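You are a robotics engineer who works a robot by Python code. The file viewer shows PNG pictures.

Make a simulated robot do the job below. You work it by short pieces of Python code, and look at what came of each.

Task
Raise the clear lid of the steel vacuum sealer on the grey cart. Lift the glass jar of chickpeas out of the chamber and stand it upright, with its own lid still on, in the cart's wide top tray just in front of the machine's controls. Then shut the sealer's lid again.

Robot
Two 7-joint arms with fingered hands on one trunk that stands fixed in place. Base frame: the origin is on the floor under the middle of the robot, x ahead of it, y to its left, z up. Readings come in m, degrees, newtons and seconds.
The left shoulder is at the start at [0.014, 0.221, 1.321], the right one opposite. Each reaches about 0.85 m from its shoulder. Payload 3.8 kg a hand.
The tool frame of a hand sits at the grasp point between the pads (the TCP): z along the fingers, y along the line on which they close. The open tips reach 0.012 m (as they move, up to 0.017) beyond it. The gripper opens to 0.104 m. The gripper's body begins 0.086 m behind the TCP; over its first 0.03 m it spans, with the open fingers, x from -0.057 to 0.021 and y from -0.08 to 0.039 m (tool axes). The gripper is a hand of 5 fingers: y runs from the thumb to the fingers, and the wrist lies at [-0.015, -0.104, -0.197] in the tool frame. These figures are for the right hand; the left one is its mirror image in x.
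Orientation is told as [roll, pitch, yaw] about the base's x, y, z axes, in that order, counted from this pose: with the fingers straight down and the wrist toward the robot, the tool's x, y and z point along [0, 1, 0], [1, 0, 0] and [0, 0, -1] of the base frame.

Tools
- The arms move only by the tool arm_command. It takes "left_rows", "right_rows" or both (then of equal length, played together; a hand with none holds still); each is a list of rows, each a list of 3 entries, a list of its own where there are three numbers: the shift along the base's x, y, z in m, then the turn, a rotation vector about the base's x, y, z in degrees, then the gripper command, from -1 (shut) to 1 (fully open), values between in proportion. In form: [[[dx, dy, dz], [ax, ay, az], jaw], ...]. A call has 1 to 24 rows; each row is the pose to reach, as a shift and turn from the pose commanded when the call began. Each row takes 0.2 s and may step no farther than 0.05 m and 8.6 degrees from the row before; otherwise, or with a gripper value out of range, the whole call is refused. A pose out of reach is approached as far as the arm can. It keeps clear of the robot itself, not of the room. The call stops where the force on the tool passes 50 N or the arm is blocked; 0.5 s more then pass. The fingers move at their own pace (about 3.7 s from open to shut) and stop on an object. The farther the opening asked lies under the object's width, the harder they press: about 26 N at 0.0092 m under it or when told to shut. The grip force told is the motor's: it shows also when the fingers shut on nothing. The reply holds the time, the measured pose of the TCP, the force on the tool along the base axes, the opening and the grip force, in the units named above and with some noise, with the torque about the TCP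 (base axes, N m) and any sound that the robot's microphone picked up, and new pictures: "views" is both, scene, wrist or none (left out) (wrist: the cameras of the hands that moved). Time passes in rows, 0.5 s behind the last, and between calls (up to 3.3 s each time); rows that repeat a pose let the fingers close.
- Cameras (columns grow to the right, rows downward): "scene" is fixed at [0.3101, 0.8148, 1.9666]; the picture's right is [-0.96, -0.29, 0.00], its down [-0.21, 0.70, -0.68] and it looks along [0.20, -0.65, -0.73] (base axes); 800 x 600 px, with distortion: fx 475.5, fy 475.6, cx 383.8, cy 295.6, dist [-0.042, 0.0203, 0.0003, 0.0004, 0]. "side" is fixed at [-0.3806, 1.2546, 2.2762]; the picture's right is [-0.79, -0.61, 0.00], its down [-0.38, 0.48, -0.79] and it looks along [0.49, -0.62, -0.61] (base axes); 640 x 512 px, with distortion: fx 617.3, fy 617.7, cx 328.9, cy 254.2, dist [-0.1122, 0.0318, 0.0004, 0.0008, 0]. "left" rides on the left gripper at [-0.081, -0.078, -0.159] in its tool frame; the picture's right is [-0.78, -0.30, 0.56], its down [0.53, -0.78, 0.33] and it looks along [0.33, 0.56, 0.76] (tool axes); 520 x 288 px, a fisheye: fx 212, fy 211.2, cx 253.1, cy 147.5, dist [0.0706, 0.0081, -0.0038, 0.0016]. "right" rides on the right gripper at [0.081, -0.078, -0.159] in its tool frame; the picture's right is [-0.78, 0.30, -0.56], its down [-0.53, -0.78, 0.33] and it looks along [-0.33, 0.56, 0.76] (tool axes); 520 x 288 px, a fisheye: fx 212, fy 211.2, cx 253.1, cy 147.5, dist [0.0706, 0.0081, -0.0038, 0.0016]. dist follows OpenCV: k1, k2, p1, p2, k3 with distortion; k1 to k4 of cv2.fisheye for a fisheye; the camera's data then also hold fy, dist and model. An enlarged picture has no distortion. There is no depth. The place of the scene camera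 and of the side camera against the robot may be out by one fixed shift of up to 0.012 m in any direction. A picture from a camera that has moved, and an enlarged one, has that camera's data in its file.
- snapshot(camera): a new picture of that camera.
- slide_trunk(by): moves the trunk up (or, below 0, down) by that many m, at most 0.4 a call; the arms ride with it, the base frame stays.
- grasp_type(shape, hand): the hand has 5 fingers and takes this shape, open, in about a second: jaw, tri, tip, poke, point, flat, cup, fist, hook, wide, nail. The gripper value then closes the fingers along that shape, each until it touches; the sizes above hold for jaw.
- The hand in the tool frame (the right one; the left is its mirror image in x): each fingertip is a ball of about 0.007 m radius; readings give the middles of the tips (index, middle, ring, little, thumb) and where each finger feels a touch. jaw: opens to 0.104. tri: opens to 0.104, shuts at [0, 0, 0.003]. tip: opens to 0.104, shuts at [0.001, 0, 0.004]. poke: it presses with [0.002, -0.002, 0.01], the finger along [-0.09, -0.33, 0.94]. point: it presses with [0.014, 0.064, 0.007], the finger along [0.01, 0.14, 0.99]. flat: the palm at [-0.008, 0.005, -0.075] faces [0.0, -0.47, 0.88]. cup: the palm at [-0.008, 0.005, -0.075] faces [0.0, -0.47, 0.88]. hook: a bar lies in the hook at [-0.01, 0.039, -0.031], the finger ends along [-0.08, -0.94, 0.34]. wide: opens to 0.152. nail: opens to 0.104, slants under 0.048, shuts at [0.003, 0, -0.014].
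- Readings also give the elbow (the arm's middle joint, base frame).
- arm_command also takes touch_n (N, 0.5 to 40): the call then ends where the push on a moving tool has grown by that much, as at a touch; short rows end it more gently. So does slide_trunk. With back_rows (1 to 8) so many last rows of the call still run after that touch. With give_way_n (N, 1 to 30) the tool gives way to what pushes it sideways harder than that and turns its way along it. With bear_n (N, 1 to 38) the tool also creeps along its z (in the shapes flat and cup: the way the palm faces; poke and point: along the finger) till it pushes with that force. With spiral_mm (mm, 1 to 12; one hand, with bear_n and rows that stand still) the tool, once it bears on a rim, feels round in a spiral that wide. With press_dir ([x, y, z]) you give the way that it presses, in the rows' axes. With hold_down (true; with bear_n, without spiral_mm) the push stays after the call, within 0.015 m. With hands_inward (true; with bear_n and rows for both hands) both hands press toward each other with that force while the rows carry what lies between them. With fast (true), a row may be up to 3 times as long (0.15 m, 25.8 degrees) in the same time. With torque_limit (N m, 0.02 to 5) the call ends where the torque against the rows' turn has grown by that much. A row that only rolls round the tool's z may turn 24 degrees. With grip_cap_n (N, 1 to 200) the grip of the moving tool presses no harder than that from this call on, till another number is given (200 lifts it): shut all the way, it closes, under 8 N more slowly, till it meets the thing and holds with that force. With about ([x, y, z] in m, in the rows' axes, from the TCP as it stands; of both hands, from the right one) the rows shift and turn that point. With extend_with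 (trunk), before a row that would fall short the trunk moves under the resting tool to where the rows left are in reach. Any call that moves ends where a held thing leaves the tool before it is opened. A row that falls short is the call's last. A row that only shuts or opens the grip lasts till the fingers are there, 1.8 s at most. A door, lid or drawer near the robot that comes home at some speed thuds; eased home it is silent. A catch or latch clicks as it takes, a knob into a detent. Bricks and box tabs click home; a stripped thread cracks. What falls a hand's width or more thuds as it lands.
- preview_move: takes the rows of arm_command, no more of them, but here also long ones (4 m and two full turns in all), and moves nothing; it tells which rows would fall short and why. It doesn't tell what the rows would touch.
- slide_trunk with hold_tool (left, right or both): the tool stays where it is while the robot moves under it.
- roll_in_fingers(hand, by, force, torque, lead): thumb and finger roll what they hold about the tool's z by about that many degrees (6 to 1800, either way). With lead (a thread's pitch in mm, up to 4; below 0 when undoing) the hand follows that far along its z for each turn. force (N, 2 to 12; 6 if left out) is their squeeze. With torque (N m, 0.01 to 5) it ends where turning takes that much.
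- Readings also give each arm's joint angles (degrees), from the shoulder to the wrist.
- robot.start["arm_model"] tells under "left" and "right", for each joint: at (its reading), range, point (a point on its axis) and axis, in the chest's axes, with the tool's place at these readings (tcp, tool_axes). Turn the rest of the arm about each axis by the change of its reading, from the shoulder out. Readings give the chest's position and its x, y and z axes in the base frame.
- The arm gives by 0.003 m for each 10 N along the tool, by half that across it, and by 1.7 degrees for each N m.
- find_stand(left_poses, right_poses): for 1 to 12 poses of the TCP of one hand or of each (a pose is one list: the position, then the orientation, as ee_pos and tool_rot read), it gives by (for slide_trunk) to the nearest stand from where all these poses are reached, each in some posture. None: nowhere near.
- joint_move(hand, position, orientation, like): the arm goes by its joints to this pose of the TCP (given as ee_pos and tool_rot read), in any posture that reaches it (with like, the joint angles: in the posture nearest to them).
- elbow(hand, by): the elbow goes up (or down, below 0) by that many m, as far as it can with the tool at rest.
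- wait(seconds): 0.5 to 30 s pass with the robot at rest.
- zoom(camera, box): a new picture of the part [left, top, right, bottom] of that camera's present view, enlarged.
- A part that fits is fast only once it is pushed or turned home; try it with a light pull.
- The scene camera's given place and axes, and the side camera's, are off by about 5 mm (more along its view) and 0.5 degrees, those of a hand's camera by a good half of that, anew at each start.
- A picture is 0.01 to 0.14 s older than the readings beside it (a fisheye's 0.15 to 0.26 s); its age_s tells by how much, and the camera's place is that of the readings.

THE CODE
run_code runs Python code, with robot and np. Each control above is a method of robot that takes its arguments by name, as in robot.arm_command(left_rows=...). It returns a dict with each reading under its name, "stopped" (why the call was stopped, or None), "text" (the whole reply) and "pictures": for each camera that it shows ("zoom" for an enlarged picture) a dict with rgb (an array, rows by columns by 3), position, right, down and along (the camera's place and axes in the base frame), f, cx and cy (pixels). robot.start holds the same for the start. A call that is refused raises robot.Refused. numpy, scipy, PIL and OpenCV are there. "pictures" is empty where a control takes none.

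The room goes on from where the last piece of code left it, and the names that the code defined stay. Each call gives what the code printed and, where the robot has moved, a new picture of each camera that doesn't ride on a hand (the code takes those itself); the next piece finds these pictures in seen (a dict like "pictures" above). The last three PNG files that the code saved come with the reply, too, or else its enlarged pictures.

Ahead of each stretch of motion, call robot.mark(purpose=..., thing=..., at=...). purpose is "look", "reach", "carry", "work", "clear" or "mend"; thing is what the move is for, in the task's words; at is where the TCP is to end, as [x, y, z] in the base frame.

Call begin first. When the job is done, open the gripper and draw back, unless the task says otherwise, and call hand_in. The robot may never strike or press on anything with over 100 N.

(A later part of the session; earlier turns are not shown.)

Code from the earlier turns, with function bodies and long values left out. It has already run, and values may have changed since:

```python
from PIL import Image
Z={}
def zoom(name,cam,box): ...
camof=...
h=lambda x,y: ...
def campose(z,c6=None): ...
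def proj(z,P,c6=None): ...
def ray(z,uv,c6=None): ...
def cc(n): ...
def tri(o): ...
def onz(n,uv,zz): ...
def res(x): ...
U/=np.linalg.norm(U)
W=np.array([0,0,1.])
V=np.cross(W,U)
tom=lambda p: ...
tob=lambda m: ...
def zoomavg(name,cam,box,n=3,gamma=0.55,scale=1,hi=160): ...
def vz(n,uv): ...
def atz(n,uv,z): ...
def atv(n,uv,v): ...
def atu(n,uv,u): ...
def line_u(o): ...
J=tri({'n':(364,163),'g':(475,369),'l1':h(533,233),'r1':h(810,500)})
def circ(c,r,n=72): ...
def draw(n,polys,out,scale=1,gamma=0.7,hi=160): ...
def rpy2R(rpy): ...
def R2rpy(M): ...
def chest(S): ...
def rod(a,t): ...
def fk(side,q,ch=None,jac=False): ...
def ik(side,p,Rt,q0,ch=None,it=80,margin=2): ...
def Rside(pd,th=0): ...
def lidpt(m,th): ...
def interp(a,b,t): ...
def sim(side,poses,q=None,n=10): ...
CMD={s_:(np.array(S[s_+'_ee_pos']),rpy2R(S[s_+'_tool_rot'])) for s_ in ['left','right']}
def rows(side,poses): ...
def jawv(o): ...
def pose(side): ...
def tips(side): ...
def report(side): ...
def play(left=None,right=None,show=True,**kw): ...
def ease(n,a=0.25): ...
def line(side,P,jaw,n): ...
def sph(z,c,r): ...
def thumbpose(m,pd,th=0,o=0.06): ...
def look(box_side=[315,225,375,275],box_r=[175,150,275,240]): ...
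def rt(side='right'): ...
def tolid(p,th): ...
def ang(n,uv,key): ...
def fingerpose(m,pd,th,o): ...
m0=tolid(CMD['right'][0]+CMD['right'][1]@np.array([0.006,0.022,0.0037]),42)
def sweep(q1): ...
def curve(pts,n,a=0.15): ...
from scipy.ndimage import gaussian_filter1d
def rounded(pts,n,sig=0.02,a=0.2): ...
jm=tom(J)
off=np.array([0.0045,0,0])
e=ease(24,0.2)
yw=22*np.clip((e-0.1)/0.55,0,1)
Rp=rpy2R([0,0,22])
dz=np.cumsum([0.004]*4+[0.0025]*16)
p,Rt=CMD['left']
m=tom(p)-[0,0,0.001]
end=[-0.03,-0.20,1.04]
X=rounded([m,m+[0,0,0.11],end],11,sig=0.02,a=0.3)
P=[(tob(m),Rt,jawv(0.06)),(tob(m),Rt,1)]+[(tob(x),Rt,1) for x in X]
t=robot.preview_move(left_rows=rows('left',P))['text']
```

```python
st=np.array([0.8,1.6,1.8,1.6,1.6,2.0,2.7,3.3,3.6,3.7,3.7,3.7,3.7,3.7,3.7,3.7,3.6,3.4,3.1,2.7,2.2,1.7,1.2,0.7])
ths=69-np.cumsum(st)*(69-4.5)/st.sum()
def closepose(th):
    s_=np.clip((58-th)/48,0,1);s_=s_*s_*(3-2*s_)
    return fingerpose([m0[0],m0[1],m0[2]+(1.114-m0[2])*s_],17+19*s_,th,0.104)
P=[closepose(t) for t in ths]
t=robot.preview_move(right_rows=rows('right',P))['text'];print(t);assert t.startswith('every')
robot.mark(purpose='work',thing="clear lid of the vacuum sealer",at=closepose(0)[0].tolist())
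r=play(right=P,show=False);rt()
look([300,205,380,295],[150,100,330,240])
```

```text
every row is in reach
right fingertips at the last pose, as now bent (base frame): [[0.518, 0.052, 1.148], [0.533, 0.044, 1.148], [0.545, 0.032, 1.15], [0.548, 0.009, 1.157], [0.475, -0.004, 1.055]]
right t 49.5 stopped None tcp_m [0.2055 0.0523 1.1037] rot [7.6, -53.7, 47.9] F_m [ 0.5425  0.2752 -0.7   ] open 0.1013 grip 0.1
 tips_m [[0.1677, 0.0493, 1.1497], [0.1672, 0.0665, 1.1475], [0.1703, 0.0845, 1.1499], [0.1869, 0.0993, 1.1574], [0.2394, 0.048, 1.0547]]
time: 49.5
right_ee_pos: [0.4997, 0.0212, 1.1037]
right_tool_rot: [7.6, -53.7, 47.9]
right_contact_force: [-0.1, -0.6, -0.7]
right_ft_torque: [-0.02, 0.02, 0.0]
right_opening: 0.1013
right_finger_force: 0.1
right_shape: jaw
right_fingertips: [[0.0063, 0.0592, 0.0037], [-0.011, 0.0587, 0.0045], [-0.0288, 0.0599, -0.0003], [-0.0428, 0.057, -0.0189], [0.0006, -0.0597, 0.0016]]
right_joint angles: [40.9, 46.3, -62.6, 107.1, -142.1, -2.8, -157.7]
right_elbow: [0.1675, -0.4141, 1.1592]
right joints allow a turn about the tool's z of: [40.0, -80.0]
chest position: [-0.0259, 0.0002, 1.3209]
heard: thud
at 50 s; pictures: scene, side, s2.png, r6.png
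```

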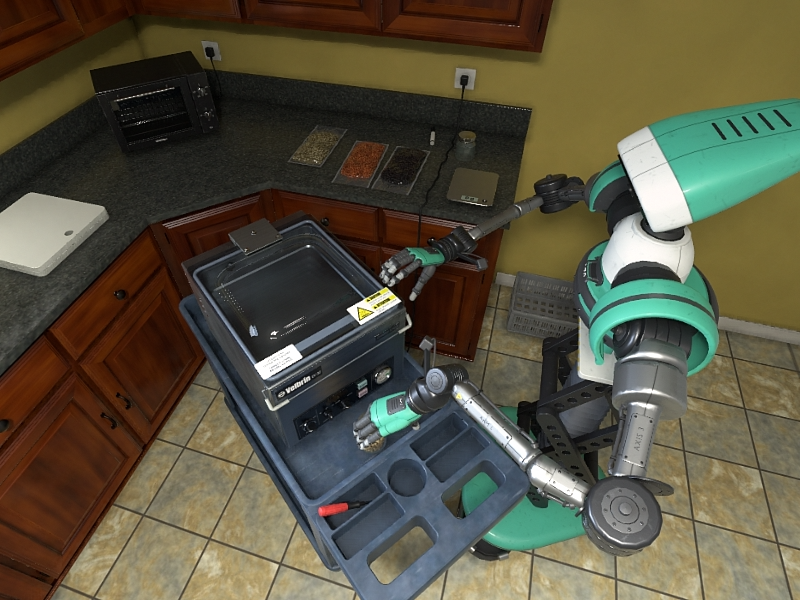

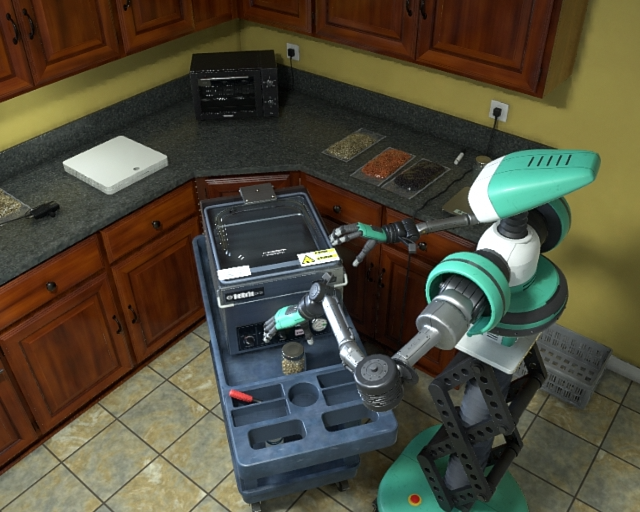

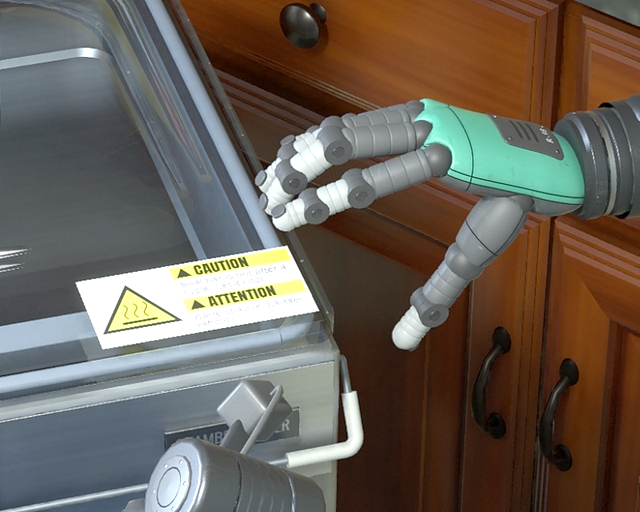

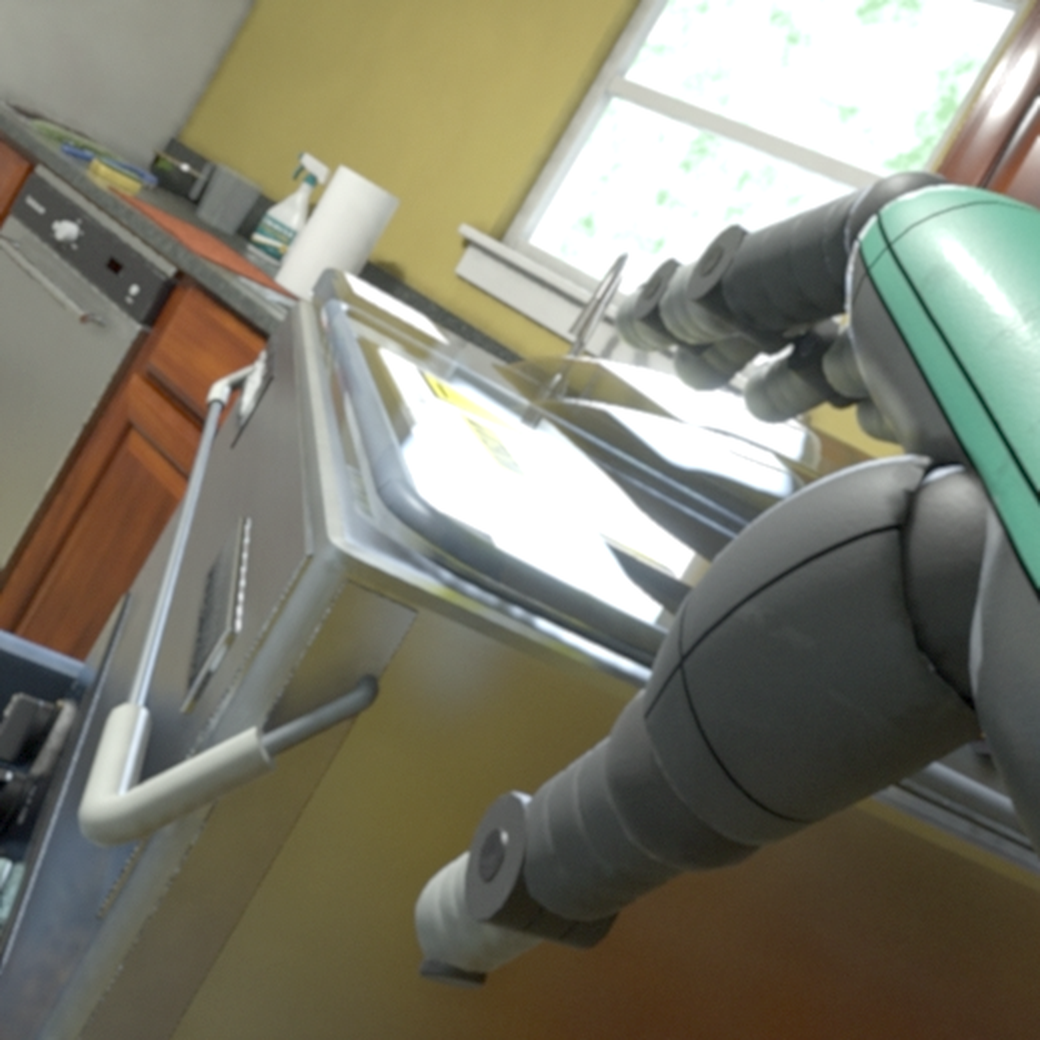

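```python
a,e=ang('s2',(319,310),'cBR');print('lid angle',a,e)
assert abs(a)<0.3
p,Rt=CMD['right'];E=p+U*0.09+W*0.10+V*0.01
P=line('right',(E,Rt),1,7)
t=robot.preview_move(right_rows=rows('right',P))['text'];assert t.startswith('every'),t
robot.mark(purpose='clear',thing="clear lid of the vacuum sealer",at=E.tolist())
r=play(right=P,show=False);rt()
za=zoom('fa','scene',[170,190,450,470]);zb=zoom('fb','side',[180,170,400,420])
Image.fromarray(np.clip(np.abs(za['rgb'].astype(int)-Z['a']['rgb'].astype(int))*3,0,255).astype(np.uint8)).save('diff.png')
```

```text
lid angle 0.10000000000000187 0.5211438315912509
right t 51.3 stopped None tcp_m [0.2971 0.0619 1.2023] rot [7.5, -53.7, 47.8] F_m [ 0.6186 -0.1655  0.3   ] open 0.1013 grip 0.1
 tips_m [[0.2593, 0.059, 1.2483], [0.2589, 0.0762, 1.2461], [0.262, 0.0943, 1.2485], [0.2787, 0.109, 1.256], [0.331, 0.0577, 1.1533]]
time: 51.3
right_ee_pos: [0.4532, -0.0583, 1.2023]
right_tool_rot: [7.5, -53.7, 47.8]
right_contact_force: [-0.5, -0.4, 0.3]
right_ft_torque: [0.0, 0.0, -0.01]
right_opening: 0.1013
right_finger_force: 0.1
right_shape: jaw
right_fingertips: [[0.0063, 0.0592, 0.0037], [-0.011, 0.0587, 0.0045], [-0.0288, 0.0599, -0.0003], [-0.0428, 0.057, -0.0189], [0.0006, -0.0597, 0.0016]]
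right_joint angles: [50.0, 70.7, -62.2, 126.1, -134.3, -2.7, -147.9]
right_elbow: [0.1154, -0.4864, 1.2533]
right joints allow a turn about the tool's z of: [0.0, 0.0]
chest position: [-0.0261, 0.0001, 1.3209]
at 51 s; pictures: scene, side, fa.png, fb.png, diff.png
```

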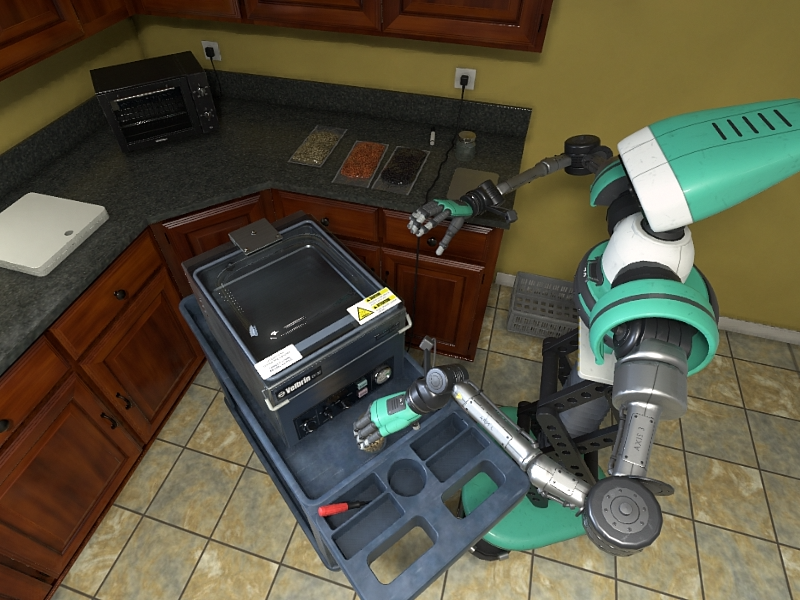

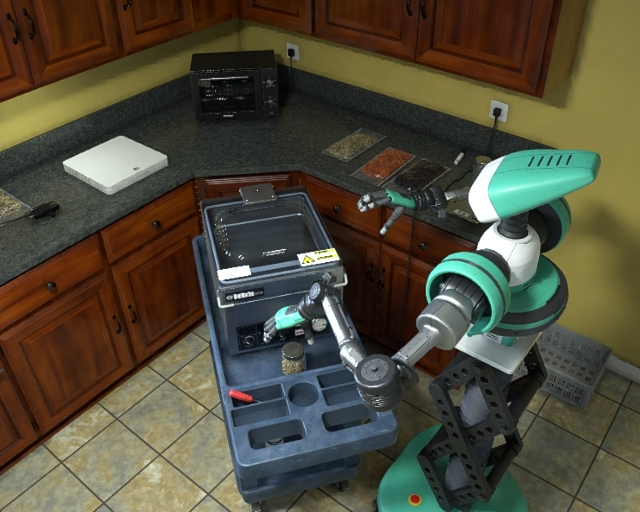

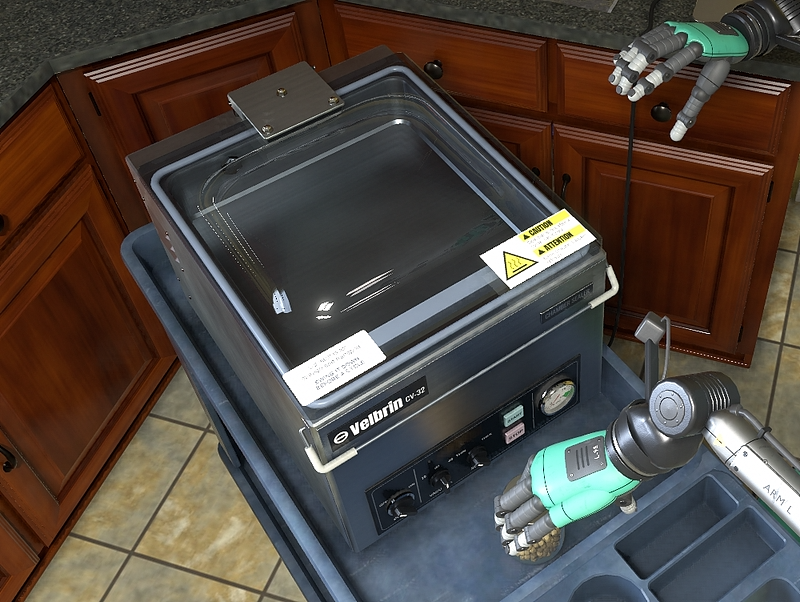

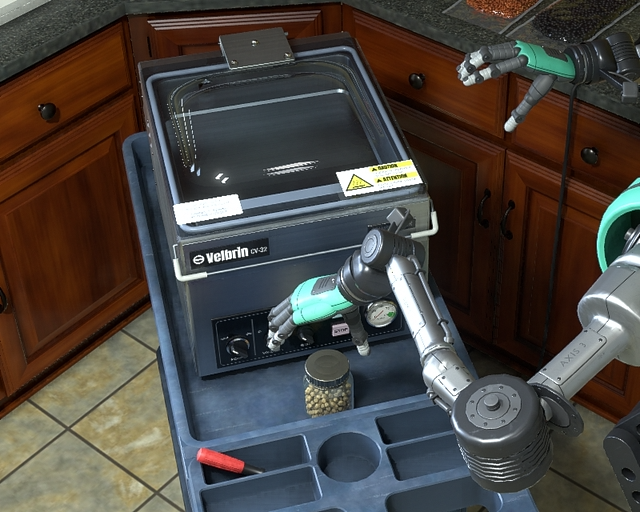

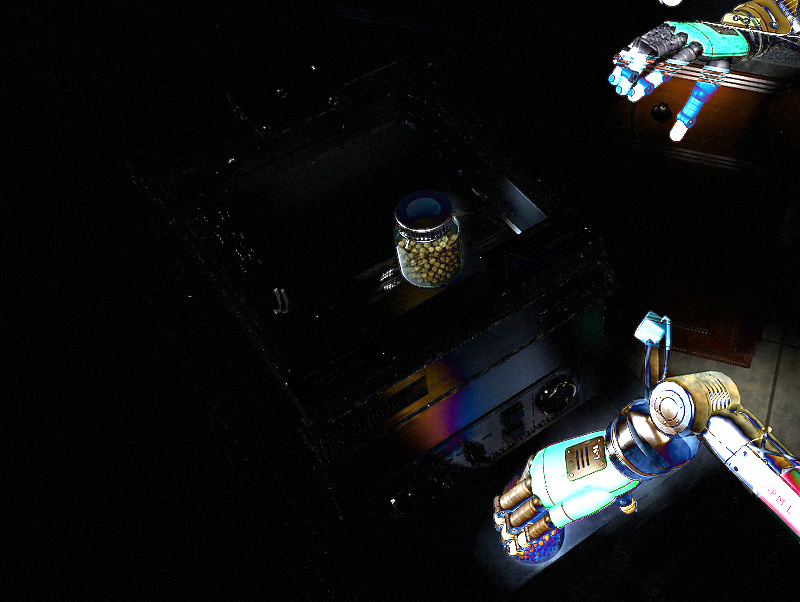

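Request:
hand_in()

```text
Handed in.
```

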